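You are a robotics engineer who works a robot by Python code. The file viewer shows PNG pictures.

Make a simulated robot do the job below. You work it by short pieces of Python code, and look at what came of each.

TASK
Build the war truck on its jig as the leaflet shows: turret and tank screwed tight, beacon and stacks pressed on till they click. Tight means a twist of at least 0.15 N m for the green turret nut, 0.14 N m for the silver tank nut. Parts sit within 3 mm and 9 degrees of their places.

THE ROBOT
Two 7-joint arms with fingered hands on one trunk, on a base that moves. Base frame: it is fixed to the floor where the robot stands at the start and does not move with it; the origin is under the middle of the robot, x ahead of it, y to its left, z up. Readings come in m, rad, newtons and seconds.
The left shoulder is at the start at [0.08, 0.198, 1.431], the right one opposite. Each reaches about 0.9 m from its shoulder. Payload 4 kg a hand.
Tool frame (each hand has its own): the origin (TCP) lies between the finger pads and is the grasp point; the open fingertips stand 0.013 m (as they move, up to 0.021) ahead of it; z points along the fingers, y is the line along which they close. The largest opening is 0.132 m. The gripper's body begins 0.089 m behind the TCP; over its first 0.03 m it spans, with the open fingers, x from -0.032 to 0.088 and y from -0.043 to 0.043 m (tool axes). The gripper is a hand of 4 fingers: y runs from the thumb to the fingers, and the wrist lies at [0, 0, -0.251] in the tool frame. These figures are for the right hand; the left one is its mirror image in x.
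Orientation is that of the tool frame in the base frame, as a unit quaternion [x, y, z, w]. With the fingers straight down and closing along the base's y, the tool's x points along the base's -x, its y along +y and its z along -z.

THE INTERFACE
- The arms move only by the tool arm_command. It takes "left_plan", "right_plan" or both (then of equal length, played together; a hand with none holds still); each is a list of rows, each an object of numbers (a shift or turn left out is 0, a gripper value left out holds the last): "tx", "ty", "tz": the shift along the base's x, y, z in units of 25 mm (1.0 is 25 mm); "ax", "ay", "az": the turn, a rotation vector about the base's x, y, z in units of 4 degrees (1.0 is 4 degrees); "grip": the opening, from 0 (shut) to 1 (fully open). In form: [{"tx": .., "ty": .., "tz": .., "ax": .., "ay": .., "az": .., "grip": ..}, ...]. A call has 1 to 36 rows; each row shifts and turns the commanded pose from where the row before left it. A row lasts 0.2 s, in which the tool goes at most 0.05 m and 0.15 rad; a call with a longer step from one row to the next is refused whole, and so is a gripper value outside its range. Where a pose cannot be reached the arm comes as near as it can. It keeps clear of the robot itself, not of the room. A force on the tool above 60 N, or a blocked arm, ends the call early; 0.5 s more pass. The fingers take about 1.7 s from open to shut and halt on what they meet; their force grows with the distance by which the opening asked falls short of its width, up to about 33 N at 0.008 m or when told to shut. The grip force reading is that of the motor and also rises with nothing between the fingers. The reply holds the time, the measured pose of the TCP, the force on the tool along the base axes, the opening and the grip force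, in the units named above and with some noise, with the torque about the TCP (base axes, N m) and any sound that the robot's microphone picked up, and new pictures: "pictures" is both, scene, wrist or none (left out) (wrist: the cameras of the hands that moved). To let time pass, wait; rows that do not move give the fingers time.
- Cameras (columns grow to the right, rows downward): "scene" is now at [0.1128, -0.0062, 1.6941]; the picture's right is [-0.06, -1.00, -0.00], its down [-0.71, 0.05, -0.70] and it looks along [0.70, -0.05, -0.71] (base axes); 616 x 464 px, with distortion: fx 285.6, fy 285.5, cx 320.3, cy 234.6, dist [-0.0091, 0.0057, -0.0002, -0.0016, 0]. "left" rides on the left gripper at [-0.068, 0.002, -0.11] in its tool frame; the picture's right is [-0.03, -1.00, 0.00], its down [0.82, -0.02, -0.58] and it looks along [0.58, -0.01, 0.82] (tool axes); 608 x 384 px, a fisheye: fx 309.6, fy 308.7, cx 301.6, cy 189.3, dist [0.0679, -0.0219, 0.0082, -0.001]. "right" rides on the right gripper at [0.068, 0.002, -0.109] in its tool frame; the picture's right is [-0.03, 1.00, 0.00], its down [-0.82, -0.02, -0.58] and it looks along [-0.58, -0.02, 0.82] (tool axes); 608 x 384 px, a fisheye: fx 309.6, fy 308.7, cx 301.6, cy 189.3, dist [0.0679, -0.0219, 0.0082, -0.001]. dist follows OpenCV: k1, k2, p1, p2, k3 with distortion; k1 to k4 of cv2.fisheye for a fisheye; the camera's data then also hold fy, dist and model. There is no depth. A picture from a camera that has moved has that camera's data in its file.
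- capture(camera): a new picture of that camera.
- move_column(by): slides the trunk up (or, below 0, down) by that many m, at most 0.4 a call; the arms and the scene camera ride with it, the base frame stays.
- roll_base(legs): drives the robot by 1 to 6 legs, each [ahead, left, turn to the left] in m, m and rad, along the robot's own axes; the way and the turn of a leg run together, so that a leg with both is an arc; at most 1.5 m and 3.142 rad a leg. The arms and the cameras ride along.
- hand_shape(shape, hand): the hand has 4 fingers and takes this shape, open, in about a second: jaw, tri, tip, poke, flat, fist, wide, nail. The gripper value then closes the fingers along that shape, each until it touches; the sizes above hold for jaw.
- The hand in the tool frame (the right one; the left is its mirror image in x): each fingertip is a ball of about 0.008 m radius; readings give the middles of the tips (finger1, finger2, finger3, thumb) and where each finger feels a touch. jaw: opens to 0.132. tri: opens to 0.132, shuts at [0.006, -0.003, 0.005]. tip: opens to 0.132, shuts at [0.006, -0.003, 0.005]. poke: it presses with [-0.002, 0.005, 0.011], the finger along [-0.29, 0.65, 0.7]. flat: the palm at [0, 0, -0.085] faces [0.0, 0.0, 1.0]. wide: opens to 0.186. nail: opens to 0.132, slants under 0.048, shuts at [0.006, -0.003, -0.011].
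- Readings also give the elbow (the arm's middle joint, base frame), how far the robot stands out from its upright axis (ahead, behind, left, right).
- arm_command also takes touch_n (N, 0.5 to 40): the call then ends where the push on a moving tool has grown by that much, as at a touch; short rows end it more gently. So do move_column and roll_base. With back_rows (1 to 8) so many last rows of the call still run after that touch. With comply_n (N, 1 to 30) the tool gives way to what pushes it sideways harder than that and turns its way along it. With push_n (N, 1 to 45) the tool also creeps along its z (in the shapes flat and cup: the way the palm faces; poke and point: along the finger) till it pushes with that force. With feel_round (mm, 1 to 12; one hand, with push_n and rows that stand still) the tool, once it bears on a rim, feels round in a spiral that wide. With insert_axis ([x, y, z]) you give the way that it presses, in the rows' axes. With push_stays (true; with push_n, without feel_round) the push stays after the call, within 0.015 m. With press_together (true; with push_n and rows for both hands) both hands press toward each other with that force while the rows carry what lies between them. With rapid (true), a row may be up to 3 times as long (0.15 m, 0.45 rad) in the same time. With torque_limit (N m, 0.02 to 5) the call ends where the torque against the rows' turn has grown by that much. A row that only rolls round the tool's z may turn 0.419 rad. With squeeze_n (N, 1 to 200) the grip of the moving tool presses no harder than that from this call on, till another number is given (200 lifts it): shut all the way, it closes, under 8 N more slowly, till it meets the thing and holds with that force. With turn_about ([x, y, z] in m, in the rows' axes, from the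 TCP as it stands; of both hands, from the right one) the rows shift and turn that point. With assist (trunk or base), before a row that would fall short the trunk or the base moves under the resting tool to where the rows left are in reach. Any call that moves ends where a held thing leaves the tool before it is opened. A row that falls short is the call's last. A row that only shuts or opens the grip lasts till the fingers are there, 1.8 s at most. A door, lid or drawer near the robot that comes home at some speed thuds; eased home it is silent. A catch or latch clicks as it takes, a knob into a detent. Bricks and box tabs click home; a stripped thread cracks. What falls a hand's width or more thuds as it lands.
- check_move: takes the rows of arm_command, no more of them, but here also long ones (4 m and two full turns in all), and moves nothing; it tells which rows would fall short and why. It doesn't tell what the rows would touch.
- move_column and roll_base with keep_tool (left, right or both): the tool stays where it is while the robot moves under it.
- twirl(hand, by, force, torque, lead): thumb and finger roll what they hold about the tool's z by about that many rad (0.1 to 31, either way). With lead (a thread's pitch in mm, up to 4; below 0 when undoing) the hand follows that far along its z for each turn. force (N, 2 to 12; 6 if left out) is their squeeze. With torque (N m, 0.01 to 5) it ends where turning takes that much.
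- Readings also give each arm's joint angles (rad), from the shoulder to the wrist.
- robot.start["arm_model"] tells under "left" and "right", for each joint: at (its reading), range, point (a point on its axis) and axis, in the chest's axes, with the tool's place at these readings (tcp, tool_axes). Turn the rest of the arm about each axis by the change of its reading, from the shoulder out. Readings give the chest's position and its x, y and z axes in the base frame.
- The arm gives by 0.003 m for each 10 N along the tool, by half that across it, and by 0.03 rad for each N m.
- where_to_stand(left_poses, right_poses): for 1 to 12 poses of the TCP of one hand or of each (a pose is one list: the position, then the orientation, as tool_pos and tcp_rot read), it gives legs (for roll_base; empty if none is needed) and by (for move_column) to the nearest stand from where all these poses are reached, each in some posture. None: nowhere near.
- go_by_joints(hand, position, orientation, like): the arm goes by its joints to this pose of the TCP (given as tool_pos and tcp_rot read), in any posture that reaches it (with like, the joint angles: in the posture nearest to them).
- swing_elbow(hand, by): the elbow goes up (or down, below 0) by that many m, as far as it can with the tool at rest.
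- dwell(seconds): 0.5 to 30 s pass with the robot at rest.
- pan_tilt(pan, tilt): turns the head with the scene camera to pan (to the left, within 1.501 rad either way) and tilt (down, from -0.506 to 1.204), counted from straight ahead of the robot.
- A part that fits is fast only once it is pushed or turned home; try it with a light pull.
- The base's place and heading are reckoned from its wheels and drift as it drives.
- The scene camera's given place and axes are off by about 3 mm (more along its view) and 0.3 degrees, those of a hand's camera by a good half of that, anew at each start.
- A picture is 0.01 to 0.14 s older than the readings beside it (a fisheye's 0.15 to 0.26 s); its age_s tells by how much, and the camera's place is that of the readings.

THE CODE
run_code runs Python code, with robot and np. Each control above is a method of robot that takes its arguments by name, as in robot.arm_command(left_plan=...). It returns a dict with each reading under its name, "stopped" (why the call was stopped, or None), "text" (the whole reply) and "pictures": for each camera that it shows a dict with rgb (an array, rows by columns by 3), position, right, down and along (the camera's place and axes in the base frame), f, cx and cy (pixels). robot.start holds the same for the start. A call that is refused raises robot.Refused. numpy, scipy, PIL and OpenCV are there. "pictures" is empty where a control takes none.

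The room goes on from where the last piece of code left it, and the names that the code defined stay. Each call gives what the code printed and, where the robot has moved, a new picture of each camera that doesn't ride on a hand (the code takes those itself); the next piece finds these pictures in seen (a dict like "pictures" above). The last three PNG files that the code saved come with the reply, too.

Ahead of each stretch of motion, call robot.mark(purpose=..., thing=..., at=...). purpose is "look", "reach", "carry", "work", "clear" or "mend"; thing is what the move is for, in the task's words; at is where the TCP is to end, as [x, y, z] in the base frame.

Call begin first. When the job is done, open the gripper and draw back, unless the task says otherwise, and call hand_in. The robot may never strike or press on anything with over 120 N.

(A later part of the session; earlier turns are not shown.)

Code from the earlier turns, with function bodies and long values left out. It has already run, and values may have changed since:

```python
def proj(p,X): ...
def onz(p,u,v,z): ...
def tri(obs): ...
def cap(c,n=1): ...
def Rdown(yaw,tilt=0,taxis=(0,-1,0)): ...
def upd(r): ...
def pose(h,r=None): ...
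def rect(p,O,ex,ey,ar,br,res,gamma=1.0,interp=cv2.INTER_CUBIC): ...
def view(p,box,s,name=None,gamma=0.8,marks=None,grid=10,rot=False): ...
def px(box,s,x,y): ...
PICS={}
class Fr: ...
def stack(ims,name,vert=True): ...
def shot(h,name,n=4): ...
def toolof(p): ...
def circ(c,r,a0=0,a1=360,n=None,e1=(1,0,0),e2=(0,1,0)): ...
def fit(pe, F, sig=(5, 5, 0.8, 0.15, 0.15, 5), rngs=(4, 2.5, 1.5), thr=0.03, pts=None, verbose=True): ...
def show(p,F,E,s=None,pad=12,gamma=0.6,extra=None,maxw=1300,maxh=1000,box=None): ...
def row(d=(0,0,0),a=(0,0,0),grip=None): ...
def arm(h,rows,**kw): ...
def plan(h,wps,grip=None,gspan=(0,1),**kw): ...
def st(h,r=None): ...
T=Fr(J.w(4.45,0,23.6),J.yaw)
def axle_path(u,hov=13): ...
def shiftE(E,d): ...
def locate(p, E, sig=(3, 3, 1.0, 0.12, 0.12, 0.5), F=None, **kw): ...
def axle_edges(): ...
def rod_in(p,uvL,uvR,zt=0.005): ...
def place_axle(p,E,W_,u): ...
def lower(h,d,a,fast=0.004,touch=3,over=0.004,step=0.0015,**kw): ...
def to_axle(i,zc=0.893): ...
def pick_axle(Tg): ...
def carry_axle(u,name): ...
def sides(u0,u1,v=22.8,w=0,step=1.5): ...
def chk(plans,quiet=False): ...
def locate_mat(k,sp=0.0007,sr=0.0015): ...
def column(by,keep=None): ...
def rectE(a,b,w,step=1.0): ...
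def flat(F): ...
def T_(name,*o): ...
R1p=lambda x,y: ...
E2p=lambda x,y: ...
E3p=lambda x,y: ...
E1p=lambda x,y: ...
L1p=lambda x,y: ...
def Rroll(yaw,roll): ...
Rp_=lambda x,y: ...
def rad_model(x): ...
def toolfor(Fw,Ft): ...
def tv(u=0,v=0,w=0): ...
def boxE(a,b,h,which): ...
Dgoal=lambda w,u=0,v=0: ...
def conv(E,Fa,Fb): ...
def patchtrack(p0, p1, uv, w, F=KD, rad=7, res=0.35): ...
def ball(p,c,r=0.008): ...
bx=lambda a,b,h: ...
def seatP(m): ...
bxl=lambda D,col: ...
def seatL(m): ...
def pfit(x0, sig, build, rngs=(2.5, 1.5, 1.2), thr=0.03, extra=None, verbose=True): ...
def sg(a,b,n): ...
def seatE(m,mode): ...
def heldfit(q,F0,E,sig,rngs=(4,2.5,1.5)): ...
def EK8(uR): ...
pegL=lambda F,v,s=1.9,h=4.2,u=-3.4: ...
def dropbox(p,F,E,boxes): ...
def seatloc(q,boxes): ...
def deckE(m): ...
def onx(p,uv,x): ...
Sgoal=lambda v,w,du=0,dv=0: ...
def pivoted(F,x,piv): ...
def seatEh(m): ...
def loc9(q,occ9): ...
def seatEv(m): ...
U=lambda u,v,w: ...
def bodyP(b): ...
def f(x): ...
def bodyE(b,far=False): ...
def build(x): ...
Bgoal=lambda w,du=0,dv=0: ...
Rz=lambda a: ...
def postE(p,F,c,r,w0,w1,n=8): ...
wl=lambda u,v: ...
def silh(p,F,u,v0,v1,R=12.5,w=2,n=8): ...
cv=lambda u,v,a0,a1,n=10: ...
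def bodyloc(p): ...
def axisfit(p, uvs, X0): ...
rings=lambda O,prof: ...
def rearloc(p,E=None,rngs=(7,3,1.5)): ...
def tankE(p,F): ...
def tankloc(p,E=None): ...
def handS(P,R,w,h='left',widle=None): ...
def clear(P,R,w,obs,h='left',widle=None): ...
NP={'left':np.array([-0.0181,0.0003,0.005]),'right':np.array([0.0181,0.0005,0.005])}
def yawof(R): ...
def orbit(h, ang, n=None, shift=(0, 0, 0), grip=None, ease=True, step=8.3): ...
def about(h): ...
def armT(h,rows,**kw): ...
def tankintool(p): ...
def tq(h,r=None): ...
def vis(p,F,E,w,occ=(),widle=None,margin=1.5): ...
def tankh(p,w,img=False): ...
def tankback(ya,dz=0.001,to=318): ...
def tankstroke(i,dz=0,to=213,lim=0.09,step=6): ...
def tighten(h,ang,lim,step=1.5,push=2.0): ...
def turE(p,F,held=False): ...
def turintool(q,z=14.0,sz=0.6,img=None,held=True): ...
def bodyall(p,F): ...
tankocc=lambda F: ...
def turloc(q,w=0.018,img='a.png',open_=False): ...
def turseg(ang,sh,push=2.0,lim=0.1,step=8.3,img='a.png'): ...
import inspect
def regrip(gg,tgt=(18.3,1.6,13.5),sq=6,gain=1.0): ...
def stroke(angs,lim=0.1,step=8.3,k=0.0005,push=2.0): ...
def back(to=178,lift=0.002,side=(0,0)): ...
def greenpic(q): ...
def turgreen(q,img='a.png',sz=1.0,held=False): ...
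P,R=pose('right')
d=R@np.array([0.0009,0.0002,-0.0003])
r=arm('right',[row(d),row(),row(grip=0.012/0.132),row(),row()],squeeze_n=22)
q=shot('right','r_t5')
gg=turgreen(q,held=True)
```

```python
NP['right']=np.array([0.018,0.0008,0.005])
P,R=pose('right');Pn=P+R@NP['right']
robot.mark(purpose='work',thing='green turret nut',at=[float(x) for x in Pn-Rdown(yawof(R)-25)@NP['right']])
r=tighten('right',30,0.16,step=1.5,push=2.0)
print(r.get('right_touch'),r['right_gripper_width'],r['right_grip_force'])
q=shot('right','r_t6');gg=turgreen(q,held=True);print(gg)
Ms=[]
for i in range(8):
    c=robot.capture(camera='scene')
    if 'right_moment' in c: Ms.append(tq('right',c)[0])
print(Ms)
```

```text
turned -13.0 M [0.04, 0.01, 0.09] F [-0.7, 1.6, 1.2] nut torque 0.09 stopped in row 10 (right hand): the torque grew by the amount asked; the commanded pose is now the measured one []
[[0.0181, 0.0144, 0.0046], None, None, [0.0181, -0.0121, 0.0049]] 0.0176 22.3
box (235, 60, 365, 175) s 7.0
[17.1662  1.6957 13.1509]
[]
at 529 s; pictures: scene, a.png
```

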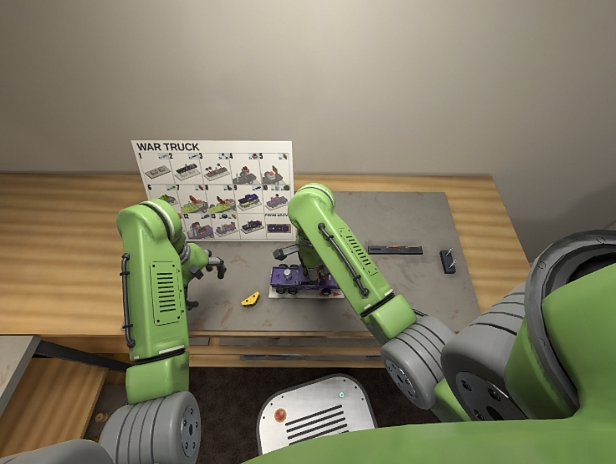

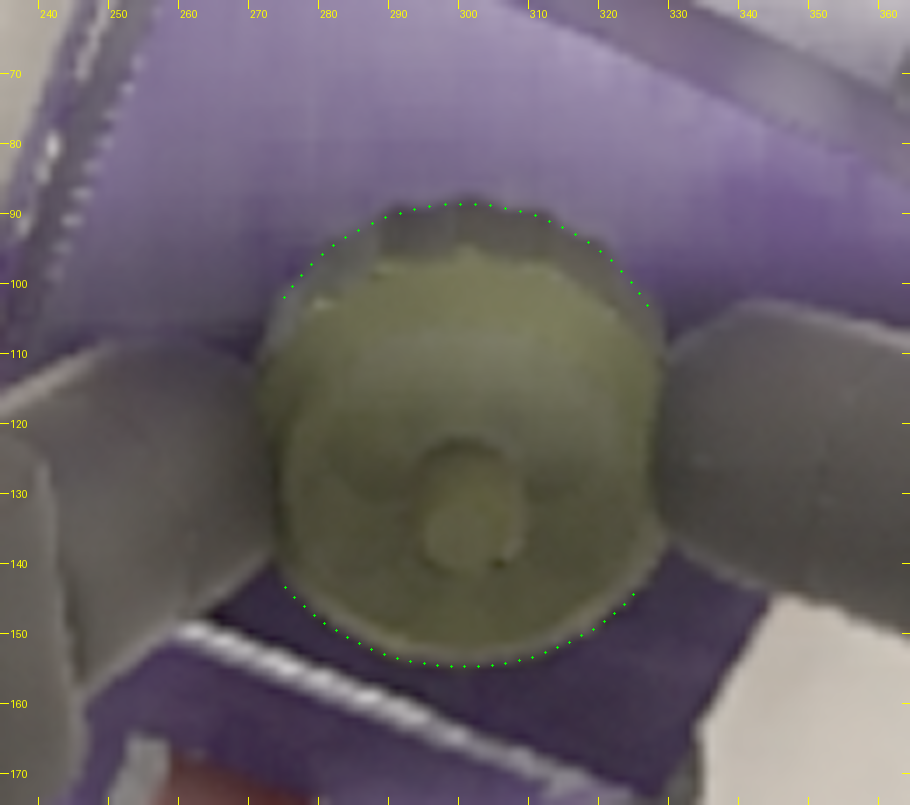

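```python
def tqm(h='right',n=3):
    out=[]
    for i in range(n):
        r=upd(robot.dwell(seconds=0.5));out.append(tq(h)[0])
    return out,tq(h)[1]
y0=yawof(pose('right')[1])
r=armT('right',[row(a=(0,0,-1.0))]*7+[row()]*2,push_n=2.0,torque_limit=0.16)
print(yawof(pose('right')[1])-y0,r['stopped'],tq('right'),r['right_moment'],[l for l in r['text'].split('\n') if 'sound' in l or 'hear' in l or 'crack' in l])
print(tqm(n=2))
q=shot('right','r_t7');gg=turgreen(q,held=True);print(gg)
```

```text
-7.089934217785384 None (0.172, array([-0.88,  1.49,  1.99])) [0.09, 0.01, 0.18] []
([0.166, 0.143], array([-0.37,  1.86,  1.78]))
box (235, 60, 365, 175) s 7.0
[16.8035  1.7342 13.5388]
at 533 s; pictures: scene, a.png
```

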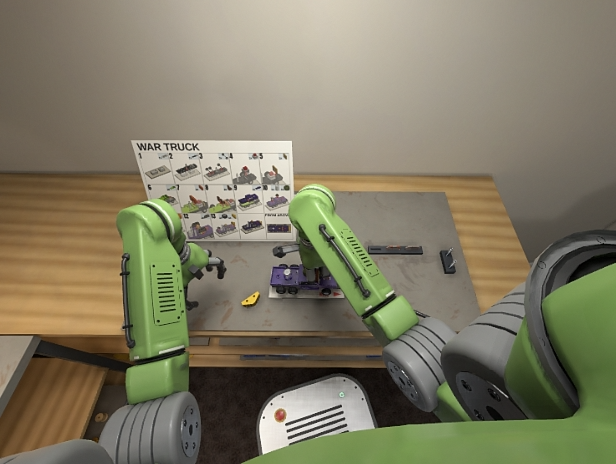

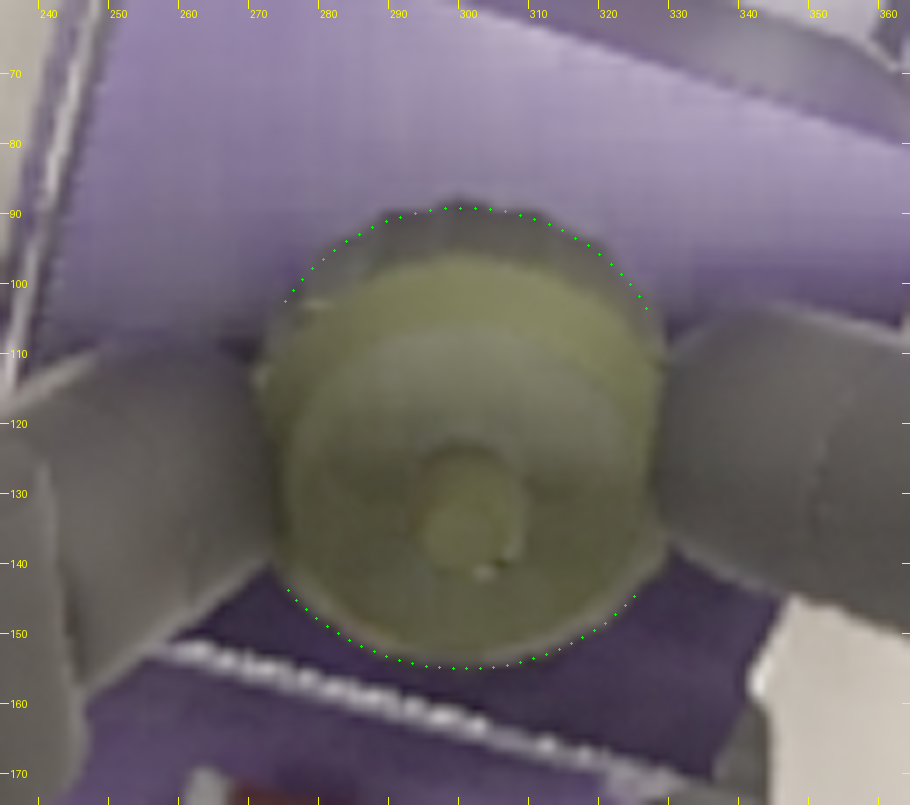

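```python
y0=yawof(pose('right')[1])
r=armT('right',[row(a=(0,0,-1.25))]*8+[row()]*2,push_n=1.3,torque_limit=0.12)
print(yawof(pose('right')[1])-y0,r['stopped'],tq('right'),r['right_moment'],[l for l in r['text'].split('\n') if 'sound' in l or 'hear' in l or 'crack' in l],r.get('right_touch'))
print(tqm(n=2))
q=shot('right','r_t8');gg=turgreen(q,held=True);print(gg)
stack([view(PICS[k],(130,0,470,240),3,None,0.55) for k in('r_t5','r_t8')],'b.png')
```

```text
-9.633119636646938 None (0.195, array([-0.44,  1.74,  1.5 ])) [0.0, 0.02, 0.2] [] [[0.0181, 0.0139, 0.0051], None, None, [0.0181, -0.0117, 0.0046]]
([0.18, 0.18], array([-0.08,  0.85,  1.29]))
box (235, 60, 365, 175) s 7.0
[17.1418  1.7469 13.5021]
at 537 s; pictures: scene, a.png, b.png
```

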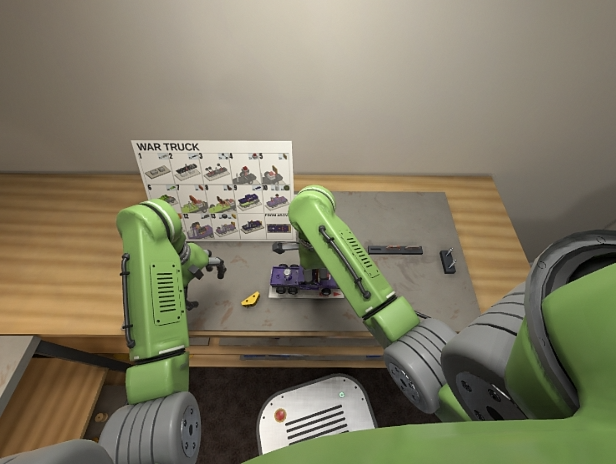

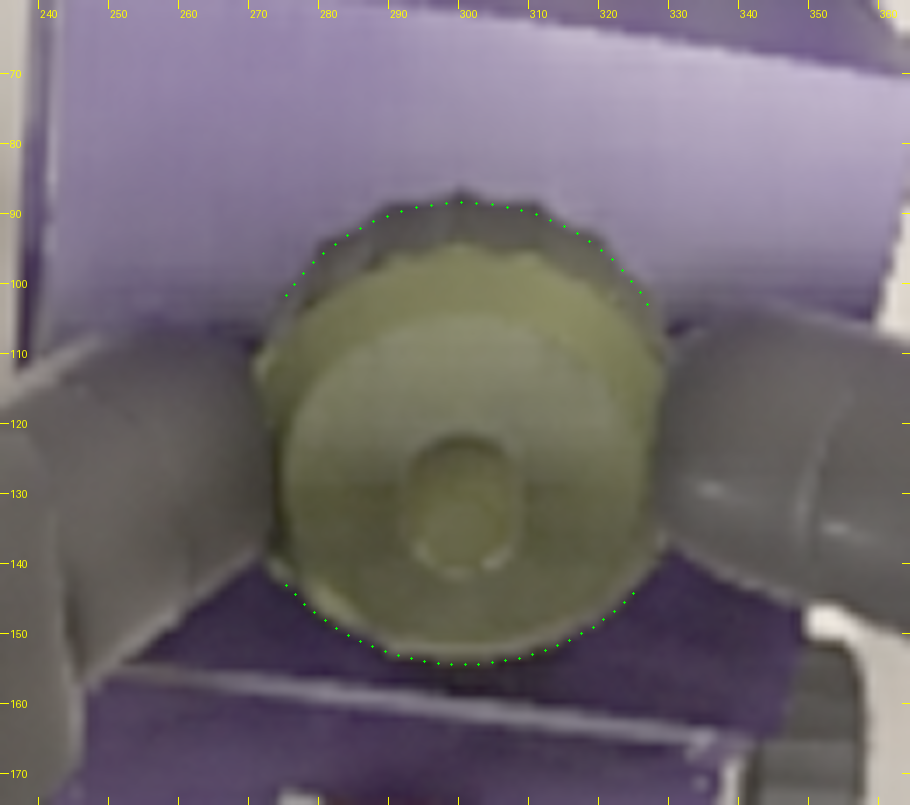

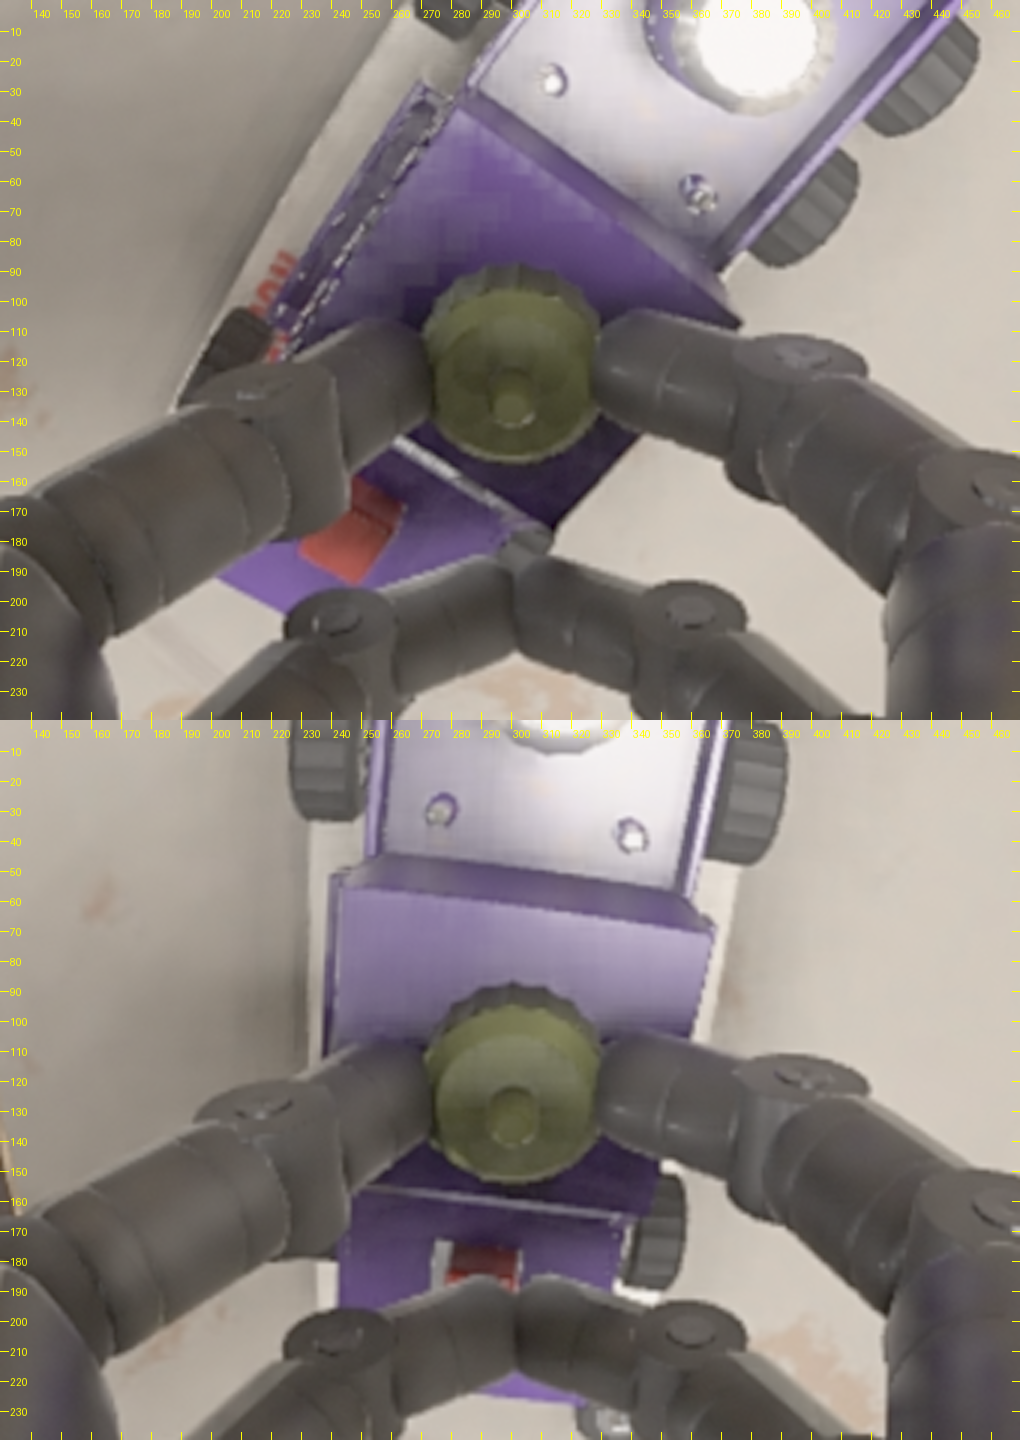

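```python
y0=yawof(pose('right')[1])
r=armT('right',[row(a=(0,0,-1.15))]*7+[row()]*2,push_n=1.3,torque_limit=0.1)
print(yawof(pose('right')[1])-y0,r['stopped'],tq('right'),r['right_moment'],[l for l in r['text'].split('\n') if 'sound' in l or 'hear' in l or 'crack' in l],r.get('right_touch'))
print(tqm(n=1))
q=shot('right','r_t9');gg=turgreen(q,held=True);print(gg,yawof(pose('right')[1]))
s=cap('scene',4);PICS['s_t9']=s
view(s,(230,170,480,320),5,'b.png')
```

```text
-7.948638622831027 None (0.251, array([0.12, 2.13, 1.41])) [0.05, -0.02, 0.25] [] [[0.0187, 0.0139, 0.0049], None, None, [0.0175, -0.0125, 0.0046]]
([0.245], array([0.35, 2.24, 1.46]))
box (235, 60, 365, 175) s 7.0
[16.5156  1.8776 13.836 ] -89.34961819302536
at 542 s; pictures: scene, a.png, b.png
```

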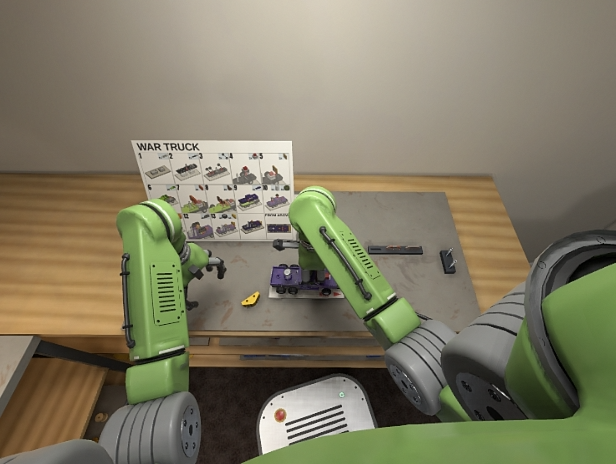

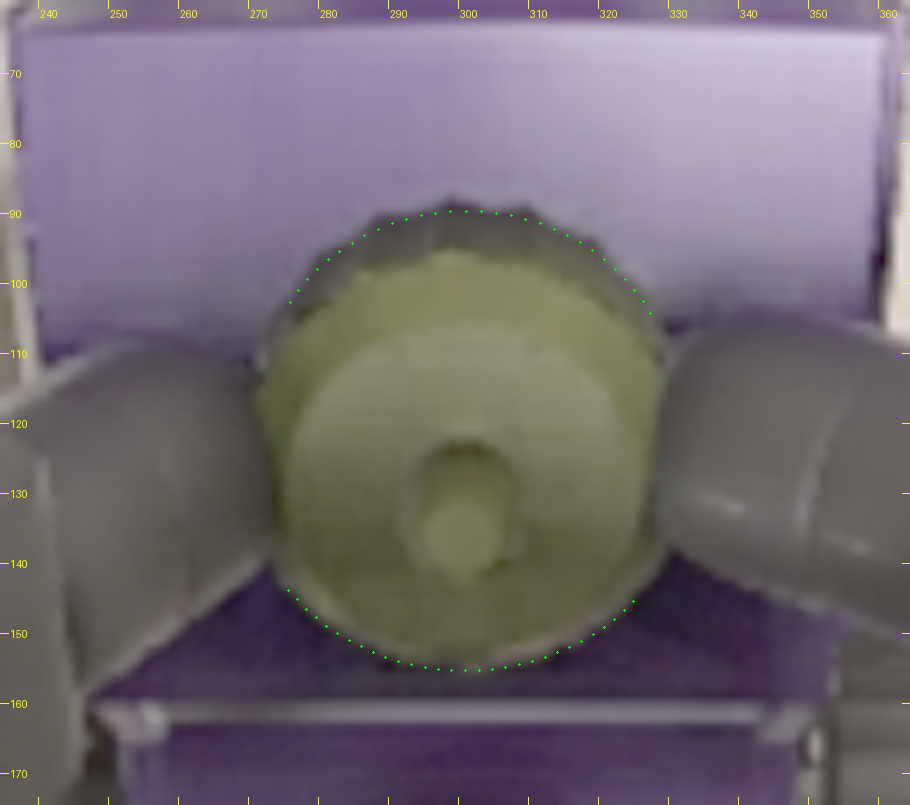

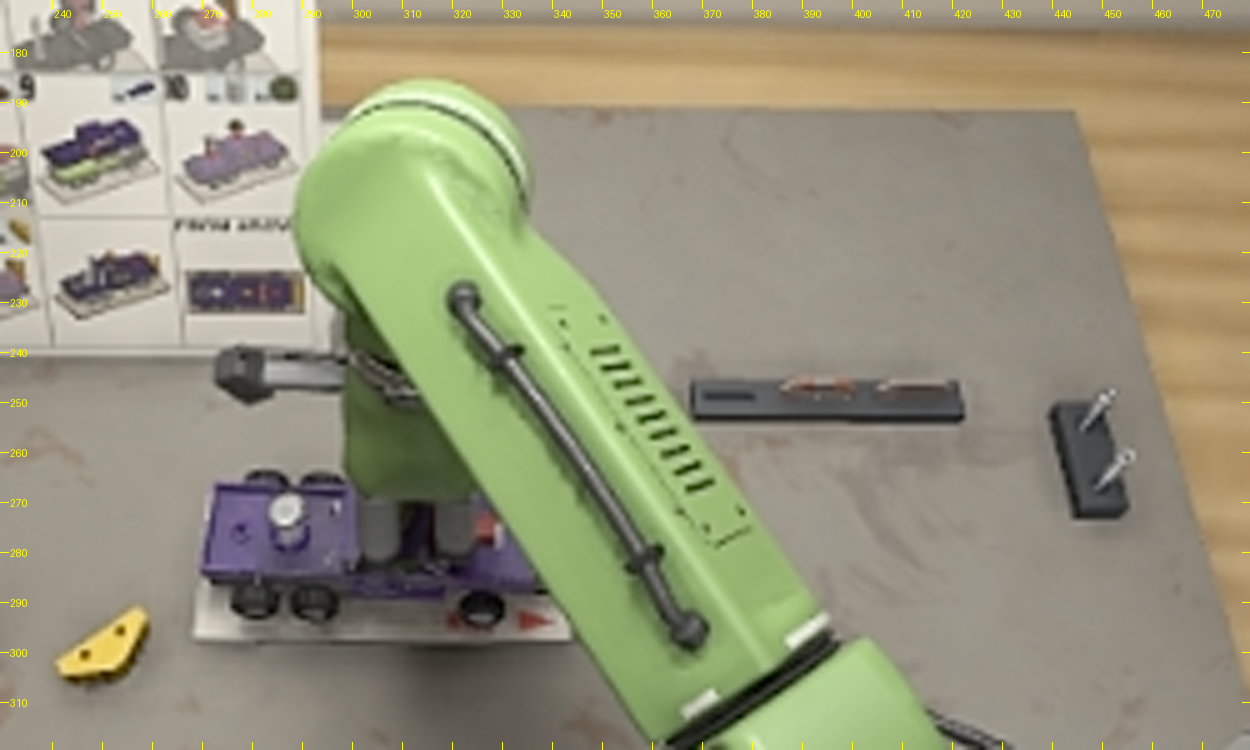

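```python
print(list(PICS.keys()))
s=cap('scene',12);PICS['s_t10']=s
view(s,(430,238,470,282),22,'a.png')
l=shot('left','l_park',8)
view(l,(0,0,608,384),2,'b.png')
# which stored hand pictures saw the stacks?
X=np.array([[0.705,-0.535,0.84]])
for k,p in PICS.items():
    try:
        if 'hand' in p:
            d=X[0]-p['position'];uv=proj(p,X)[0]
            if d@p['along']>0 and 5<uv[0]<600 and 5<uv[1]<380 and np.linalg.norm(d)<0.33: print(k,uv.round(),np.linalg.norm(d).round(3))
    except Exception as e: pass
```

```text
['R1', 'L1', 'LA', 'LB', 'r_hi', 'l_hi', 'r_ch1', 'l_ax1', 'r_ch2', 'r_ch3', 'r_j1', 'r_j2', 'l_ax2', 'r_en1', 'l_ax3', 'l_ax4', 'l_ax5', 'l_p1', 'l_p1b', 'l_a2', 'l_p2', 'l_p2b', 'l_a3', 'l_p3', 'r_en2', 'l_p3b', 'l_d1', 'r_en3', 'r_en4', 'r_p1', 'r_p1b', 'r_p1c', 'r_r1', 'r_r2', 'r_r3', 'r_r4', 'r_p2', 'r_p2b', 'r_p2c', 'r_p2d', 'r_p2e', 'r_p2f', 'r_p2g', 'r_p2h', 'r_p2i', 'r_k0', 'l_d2', 'r_k1', 'r_k2', 'r_k3', 'r_p3', 'r_p3b', 'r_p3c', 'l_d3', 'r_s1', 'l_d4', 'l_p4', 'l_p4b', 'l_p4c', 'l_p4d', 'r_s2', 'l_b1', 'r_s3', 'r_s4', 'r_s5', 'r_s6', 'r_s7', 'r_s8', 'r_s9', 'r_s10', 'l_b1b', 'r_s11', 'r_s12', 'r_s13', 'l_b1c', 'r_s14', 'r_s15', 'r_s16', 'r_s17', 'r_s18', 'r_s19', 'l_b1d', 'l_b2', 'r_n1', 'l_b3', 'l_b4', 'l_b5', 'l_b6', 'l_b7', 'l_t1', 'l_t2', 'l_t3', 'l_t4', 'l_t5', 'l_t6', 'l_t7', 'l_t8', 'l_t9', 'l_tk', 'l_t10', 'l_tk5', 'l_tk6', 'l_tk7', 'l_tk8', 'l_tk9', 'l_tk10', 'l_tk11', 'l_tk12', 'l_tk13', 'l_tk14', 'l_t11', 'l_t12', 'l_t13', 'l_t14', 'l_t15', 'l_t16', 'l_t17', 'l_t18', 'r_n2', 'r_n3', 'l_m1', 'r_n4', 'r_n5', 'r_n6', 'r_nk', 'r_n7', 'r_n8', 'r_n9', 'r_t0', 'r_t1', 'r_t2', 'r_t3', 'r_t4', 'r_t5', 'r_t6', 'r_t7', 'r_t8', 'r_t9', 's_t9']
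r_en2 [290. 285.] 0.23
r_r1 [16. 61.] 0.279
r_r4 [16. 61.] 0.277
r_k1 [ 47. 211.] 0.297
at 542 s; pictures: a.png, b.png
```

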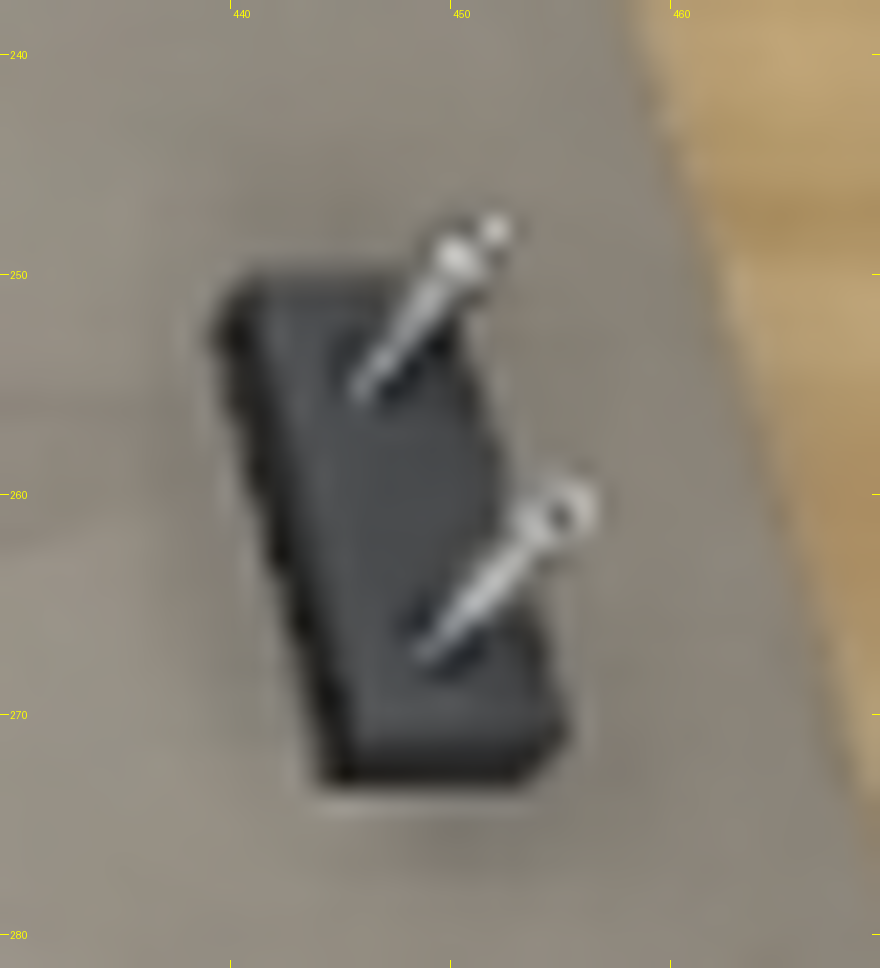

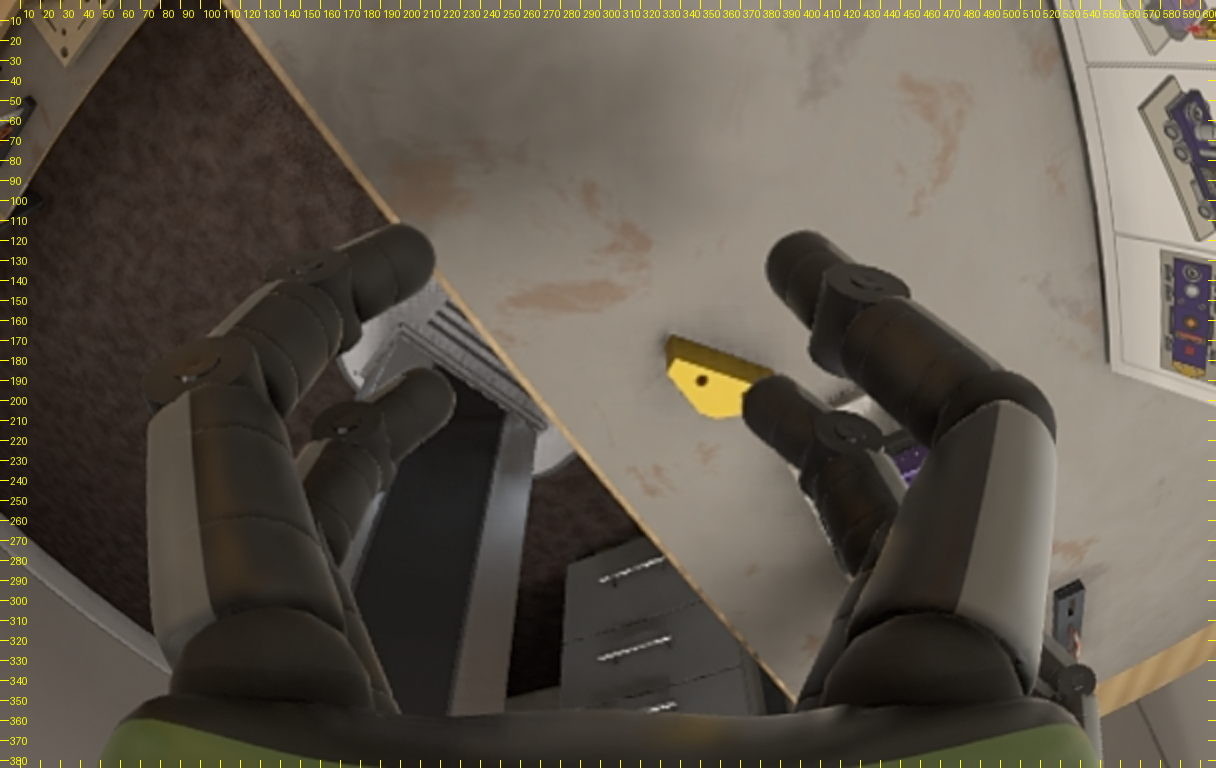

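```python
p=PICS['r_en2'];im1=view(p,(240,240,340,340),8,None,0.6)
p=PICS['r_r4'];im2=view(p,(0,10,70,110),8,None,0.6)
p=PICS['r_k1'];im3=view(p,(10,160,90,260),8,None,0.6)
stack([im1,im2,im3],'a.png',vert=False)
# leaflet pictures
cand=[]
X=np.array([[0.765,0.25,0.86],[0.765,0.17,0.86],[0.765,0.08,0.86],[0.765,0.0,0.86]])
for k,p in PICS.items():
    if 'hand' in p:
        for i,x in enumerate(X):
            d=x-p['position'];uv=proj(p,x[None])[0]
            if d@p['along']>0 and 30<uv[0]<578 and 30<uv[1]<354 and d[0]>0.08: cand.append((i,round(float(np.linalg.norm(d)),3),k,uv.round().tolist()))
cand.sort()
for i in range(4): print([c for c in cand if c[0]==i][:8])
```

```text
[(0, 0.128, 'l_ax4', [556.0, 134.0]), (0, 0.128, 'l_ax5', [556.0, 133.0]), (0, 0.165, 'l_ax3', [488.0, 136.0]), (0, 0.17, 'l_a2', [477.0, 201.0]), (0, 0.189, 'l_ax2', [454.0, 122.0]), (0, 0.19, 'l_ax1', [452.0, 121.0]), (0, 0.208, 'l_a3', [442.0, 247.0]), (0, 0.226, 'LB', [341.0, 36.0])]
[(1, 0.132, 'l_b2', [570.0, 97.0]), (1, 0.132, 'l_b3', [570.0, 97.0]), (1, 0.165, 'l_ax4', [477.0, 282.0]), (1, 0.165, 'l_ax5', [477.0, 281.0]), (1, 0.204, 'l_ax3', [440.0, 251.0]), (1, 0.208, 'l_b1', [456.0, 85.0]), (1, 0.208, 'l_b1b', [456.0, 85.0]), (1, 0.208, 'l_b1c', [456.0, 85.0])]
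[(2, 0.16, 'l_b2', [461.0, 269.0]), (2, 0.16, 'l_b3', [461.0, 270.0]), (2, 0.217, 'LA', [386.0, 48.0]), (2, 0.237, 'l_b1', [406.0, 198.0]), (2, 0.237, 'l_b1b', [406.0, 199.0]), (2, 0.237, 'l_b1c', [406.0, 199.0]), (2, 0.237, 'l_b1d', [406.0, 199.0]), (2, 0.239, 'l_d1', [557.0, 160.0])]
[(3, 0.211, 'LA', [264.0, 39.0]), (3, 0.216, 'l_b2', [394.0, 347.0]), (3, 0.216, 'l_b3', [394.0, 348.0]), (3, 0.224, 'l_t15', [36.0, 138.0]), (3, 0.231, 'l_t16', [54.0, 171.0]), (3, 0.232, 'l_t17', [60.0, 182.0]), (3, 0.236, 'l_t18', [74.0, 198.0]), (3, 0.24, 'l_t5', [77.0, 200.0])]
at 542 s; pictures: a.png
```

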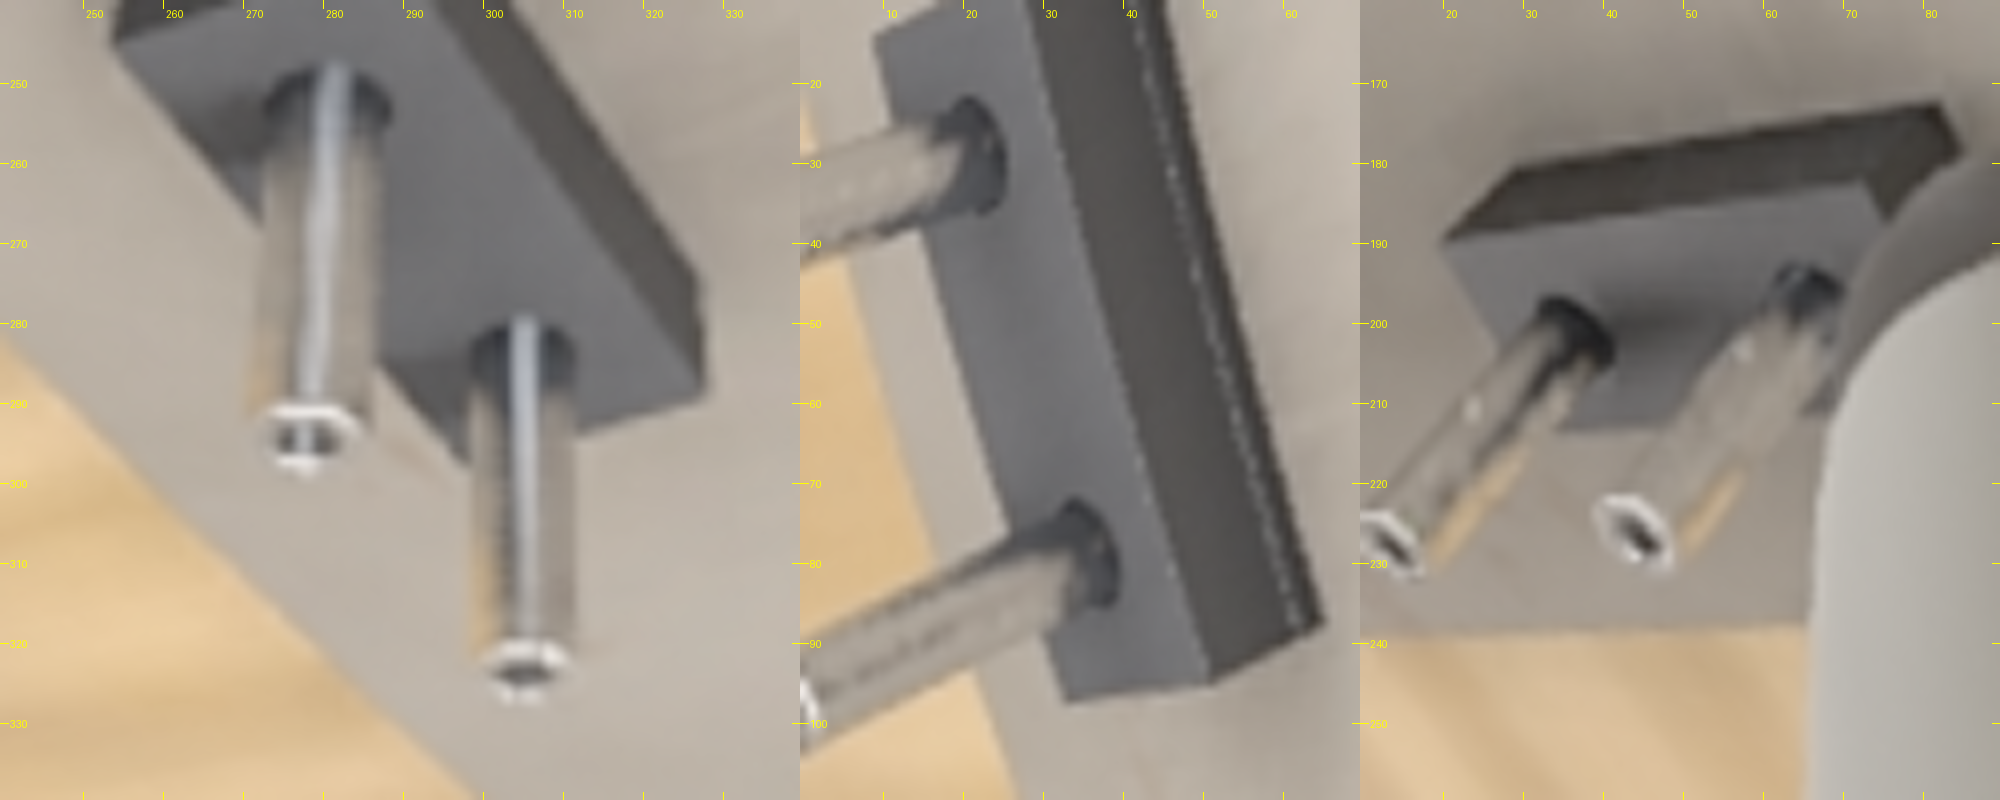

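```python
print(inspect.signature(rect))
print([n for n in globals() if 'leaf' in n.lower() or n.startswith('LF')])
ims=[]
for k in ['l_ax3','l_b1b']:
    p=PICS[k];ims.append(view(p,(340,0,608,384),3,None,0.9,grid=20))
stack(ims,'a.png',vert=False)
```

```text
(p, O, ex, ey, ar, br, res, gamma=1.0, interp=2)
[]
at 542 s; pictures: a.png
```

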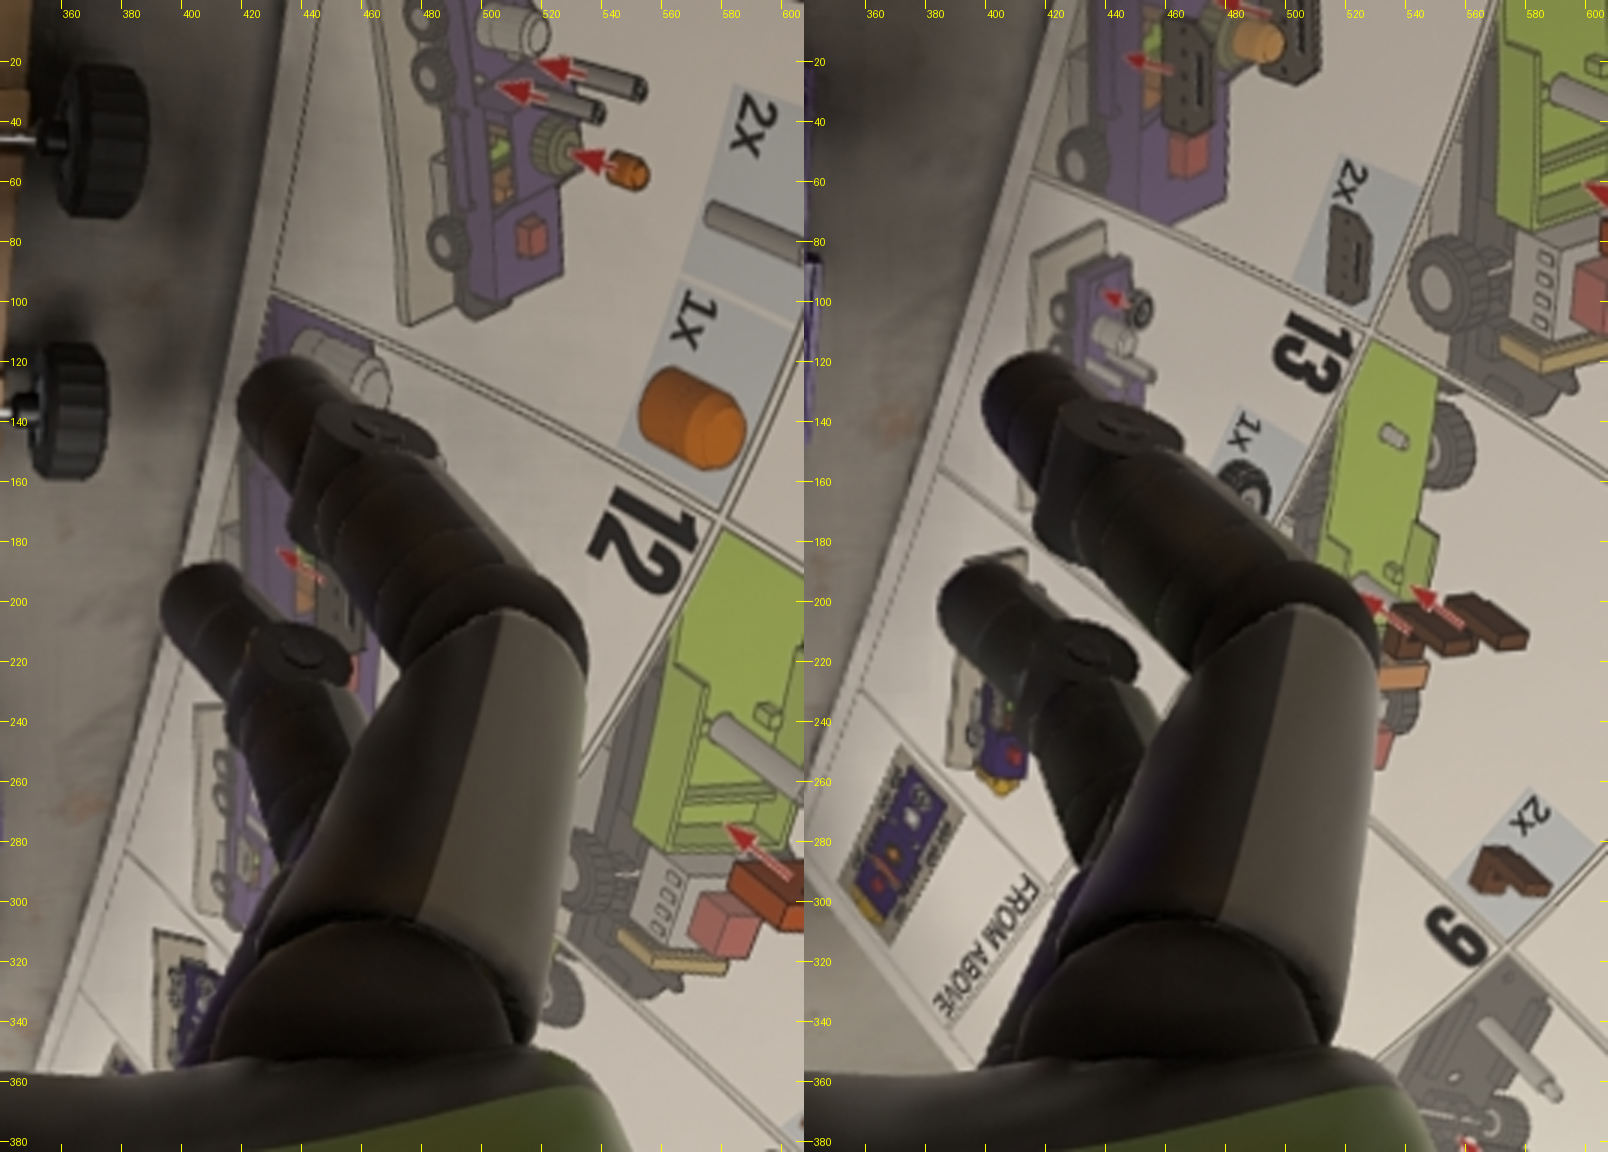

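```python
pe,pk,pr,ps=PICS['r_en2'],PICS['r_k1'],PICS['r_r4'],PICS['s_t10']
for k in('r_en2','r_k1','r_r4'): print(k,PICS[k]['position'],PICS[k]['along'])
a_e=px((240,240),8,305,440);b_e=px((240,240),8,523,672);k1=px((10,160),8,1392-1360,545);k2=px((10,160),8,1635-1360,537)
print(a_e,b_e,k1,k2)
for e in(a_e,b_e):
    for k in(k1,k2):
        print(tri([(pe,*e),(pk,*k)]))
```

```text
r_en2 [ 0.5403 -0.4534  0.9784] [ 0.5293 -0.2341 -0.8155]
r_k1 [ 0.9174 -0.4088  1.0044] [-0.0018 -0.5859 -0.8104]
r_r4 [ 0.6839 -0.2954  0.9765] [ 0.5919 -0.1554 -0.7909]
(277.6875, 294.5625) (304.9375, 323.5625) (13.5625, 227.6875) (43.9375, 226.6875)
(array([ 0.6828, -0.5326,  0.8638]), array([0.0001, 0.0001]))
(array([ 0.7018, -0.5437,  0.849 ]), array([0.0007, 0.0007]))
(array([ 0.7028, -0.5223,  0.876 ]), array([0.0005, 0.0005]))
(array([ 0.7224, -0.5312,  0.8641]), array([0.0001, 0.0001]))
at 542 s; pictures: none, as the robot has not moved
```

```python
ims=[]
for k in('r_j1','r_ch3'):
    p=PICS[k];print(k,p['position'],proj(p,T.w(np.array([[0,0,-10.]]))))
p=PICS['r_ch2'];print(proj(p,T.w(np.array([[0,0,-10.]]))))
s0=robot.start['pictures']['scene'];uv=proj(s0,T.w(np.array([[0,0,-10.]])))[0];print(uv)
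view(s0,(int(uv[0])-45,int(uv[1])-25,int(uv[0])+45,int(uv[1])+25),12,'a.png')
view(PICS['r_j1'],(0,0,608,384),2,'b.png',0.7,grid=20)
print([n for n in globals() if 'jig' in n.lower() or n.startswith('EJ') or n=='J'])
```

```text
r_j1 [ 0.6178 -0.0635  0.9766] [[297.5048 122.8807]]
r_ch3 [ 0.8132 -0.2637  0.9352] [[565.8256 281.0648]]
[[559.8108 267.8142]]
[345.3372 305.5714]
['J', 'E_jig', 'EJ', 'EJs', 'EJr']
at 542 s; pictures: a.png, b.png
```

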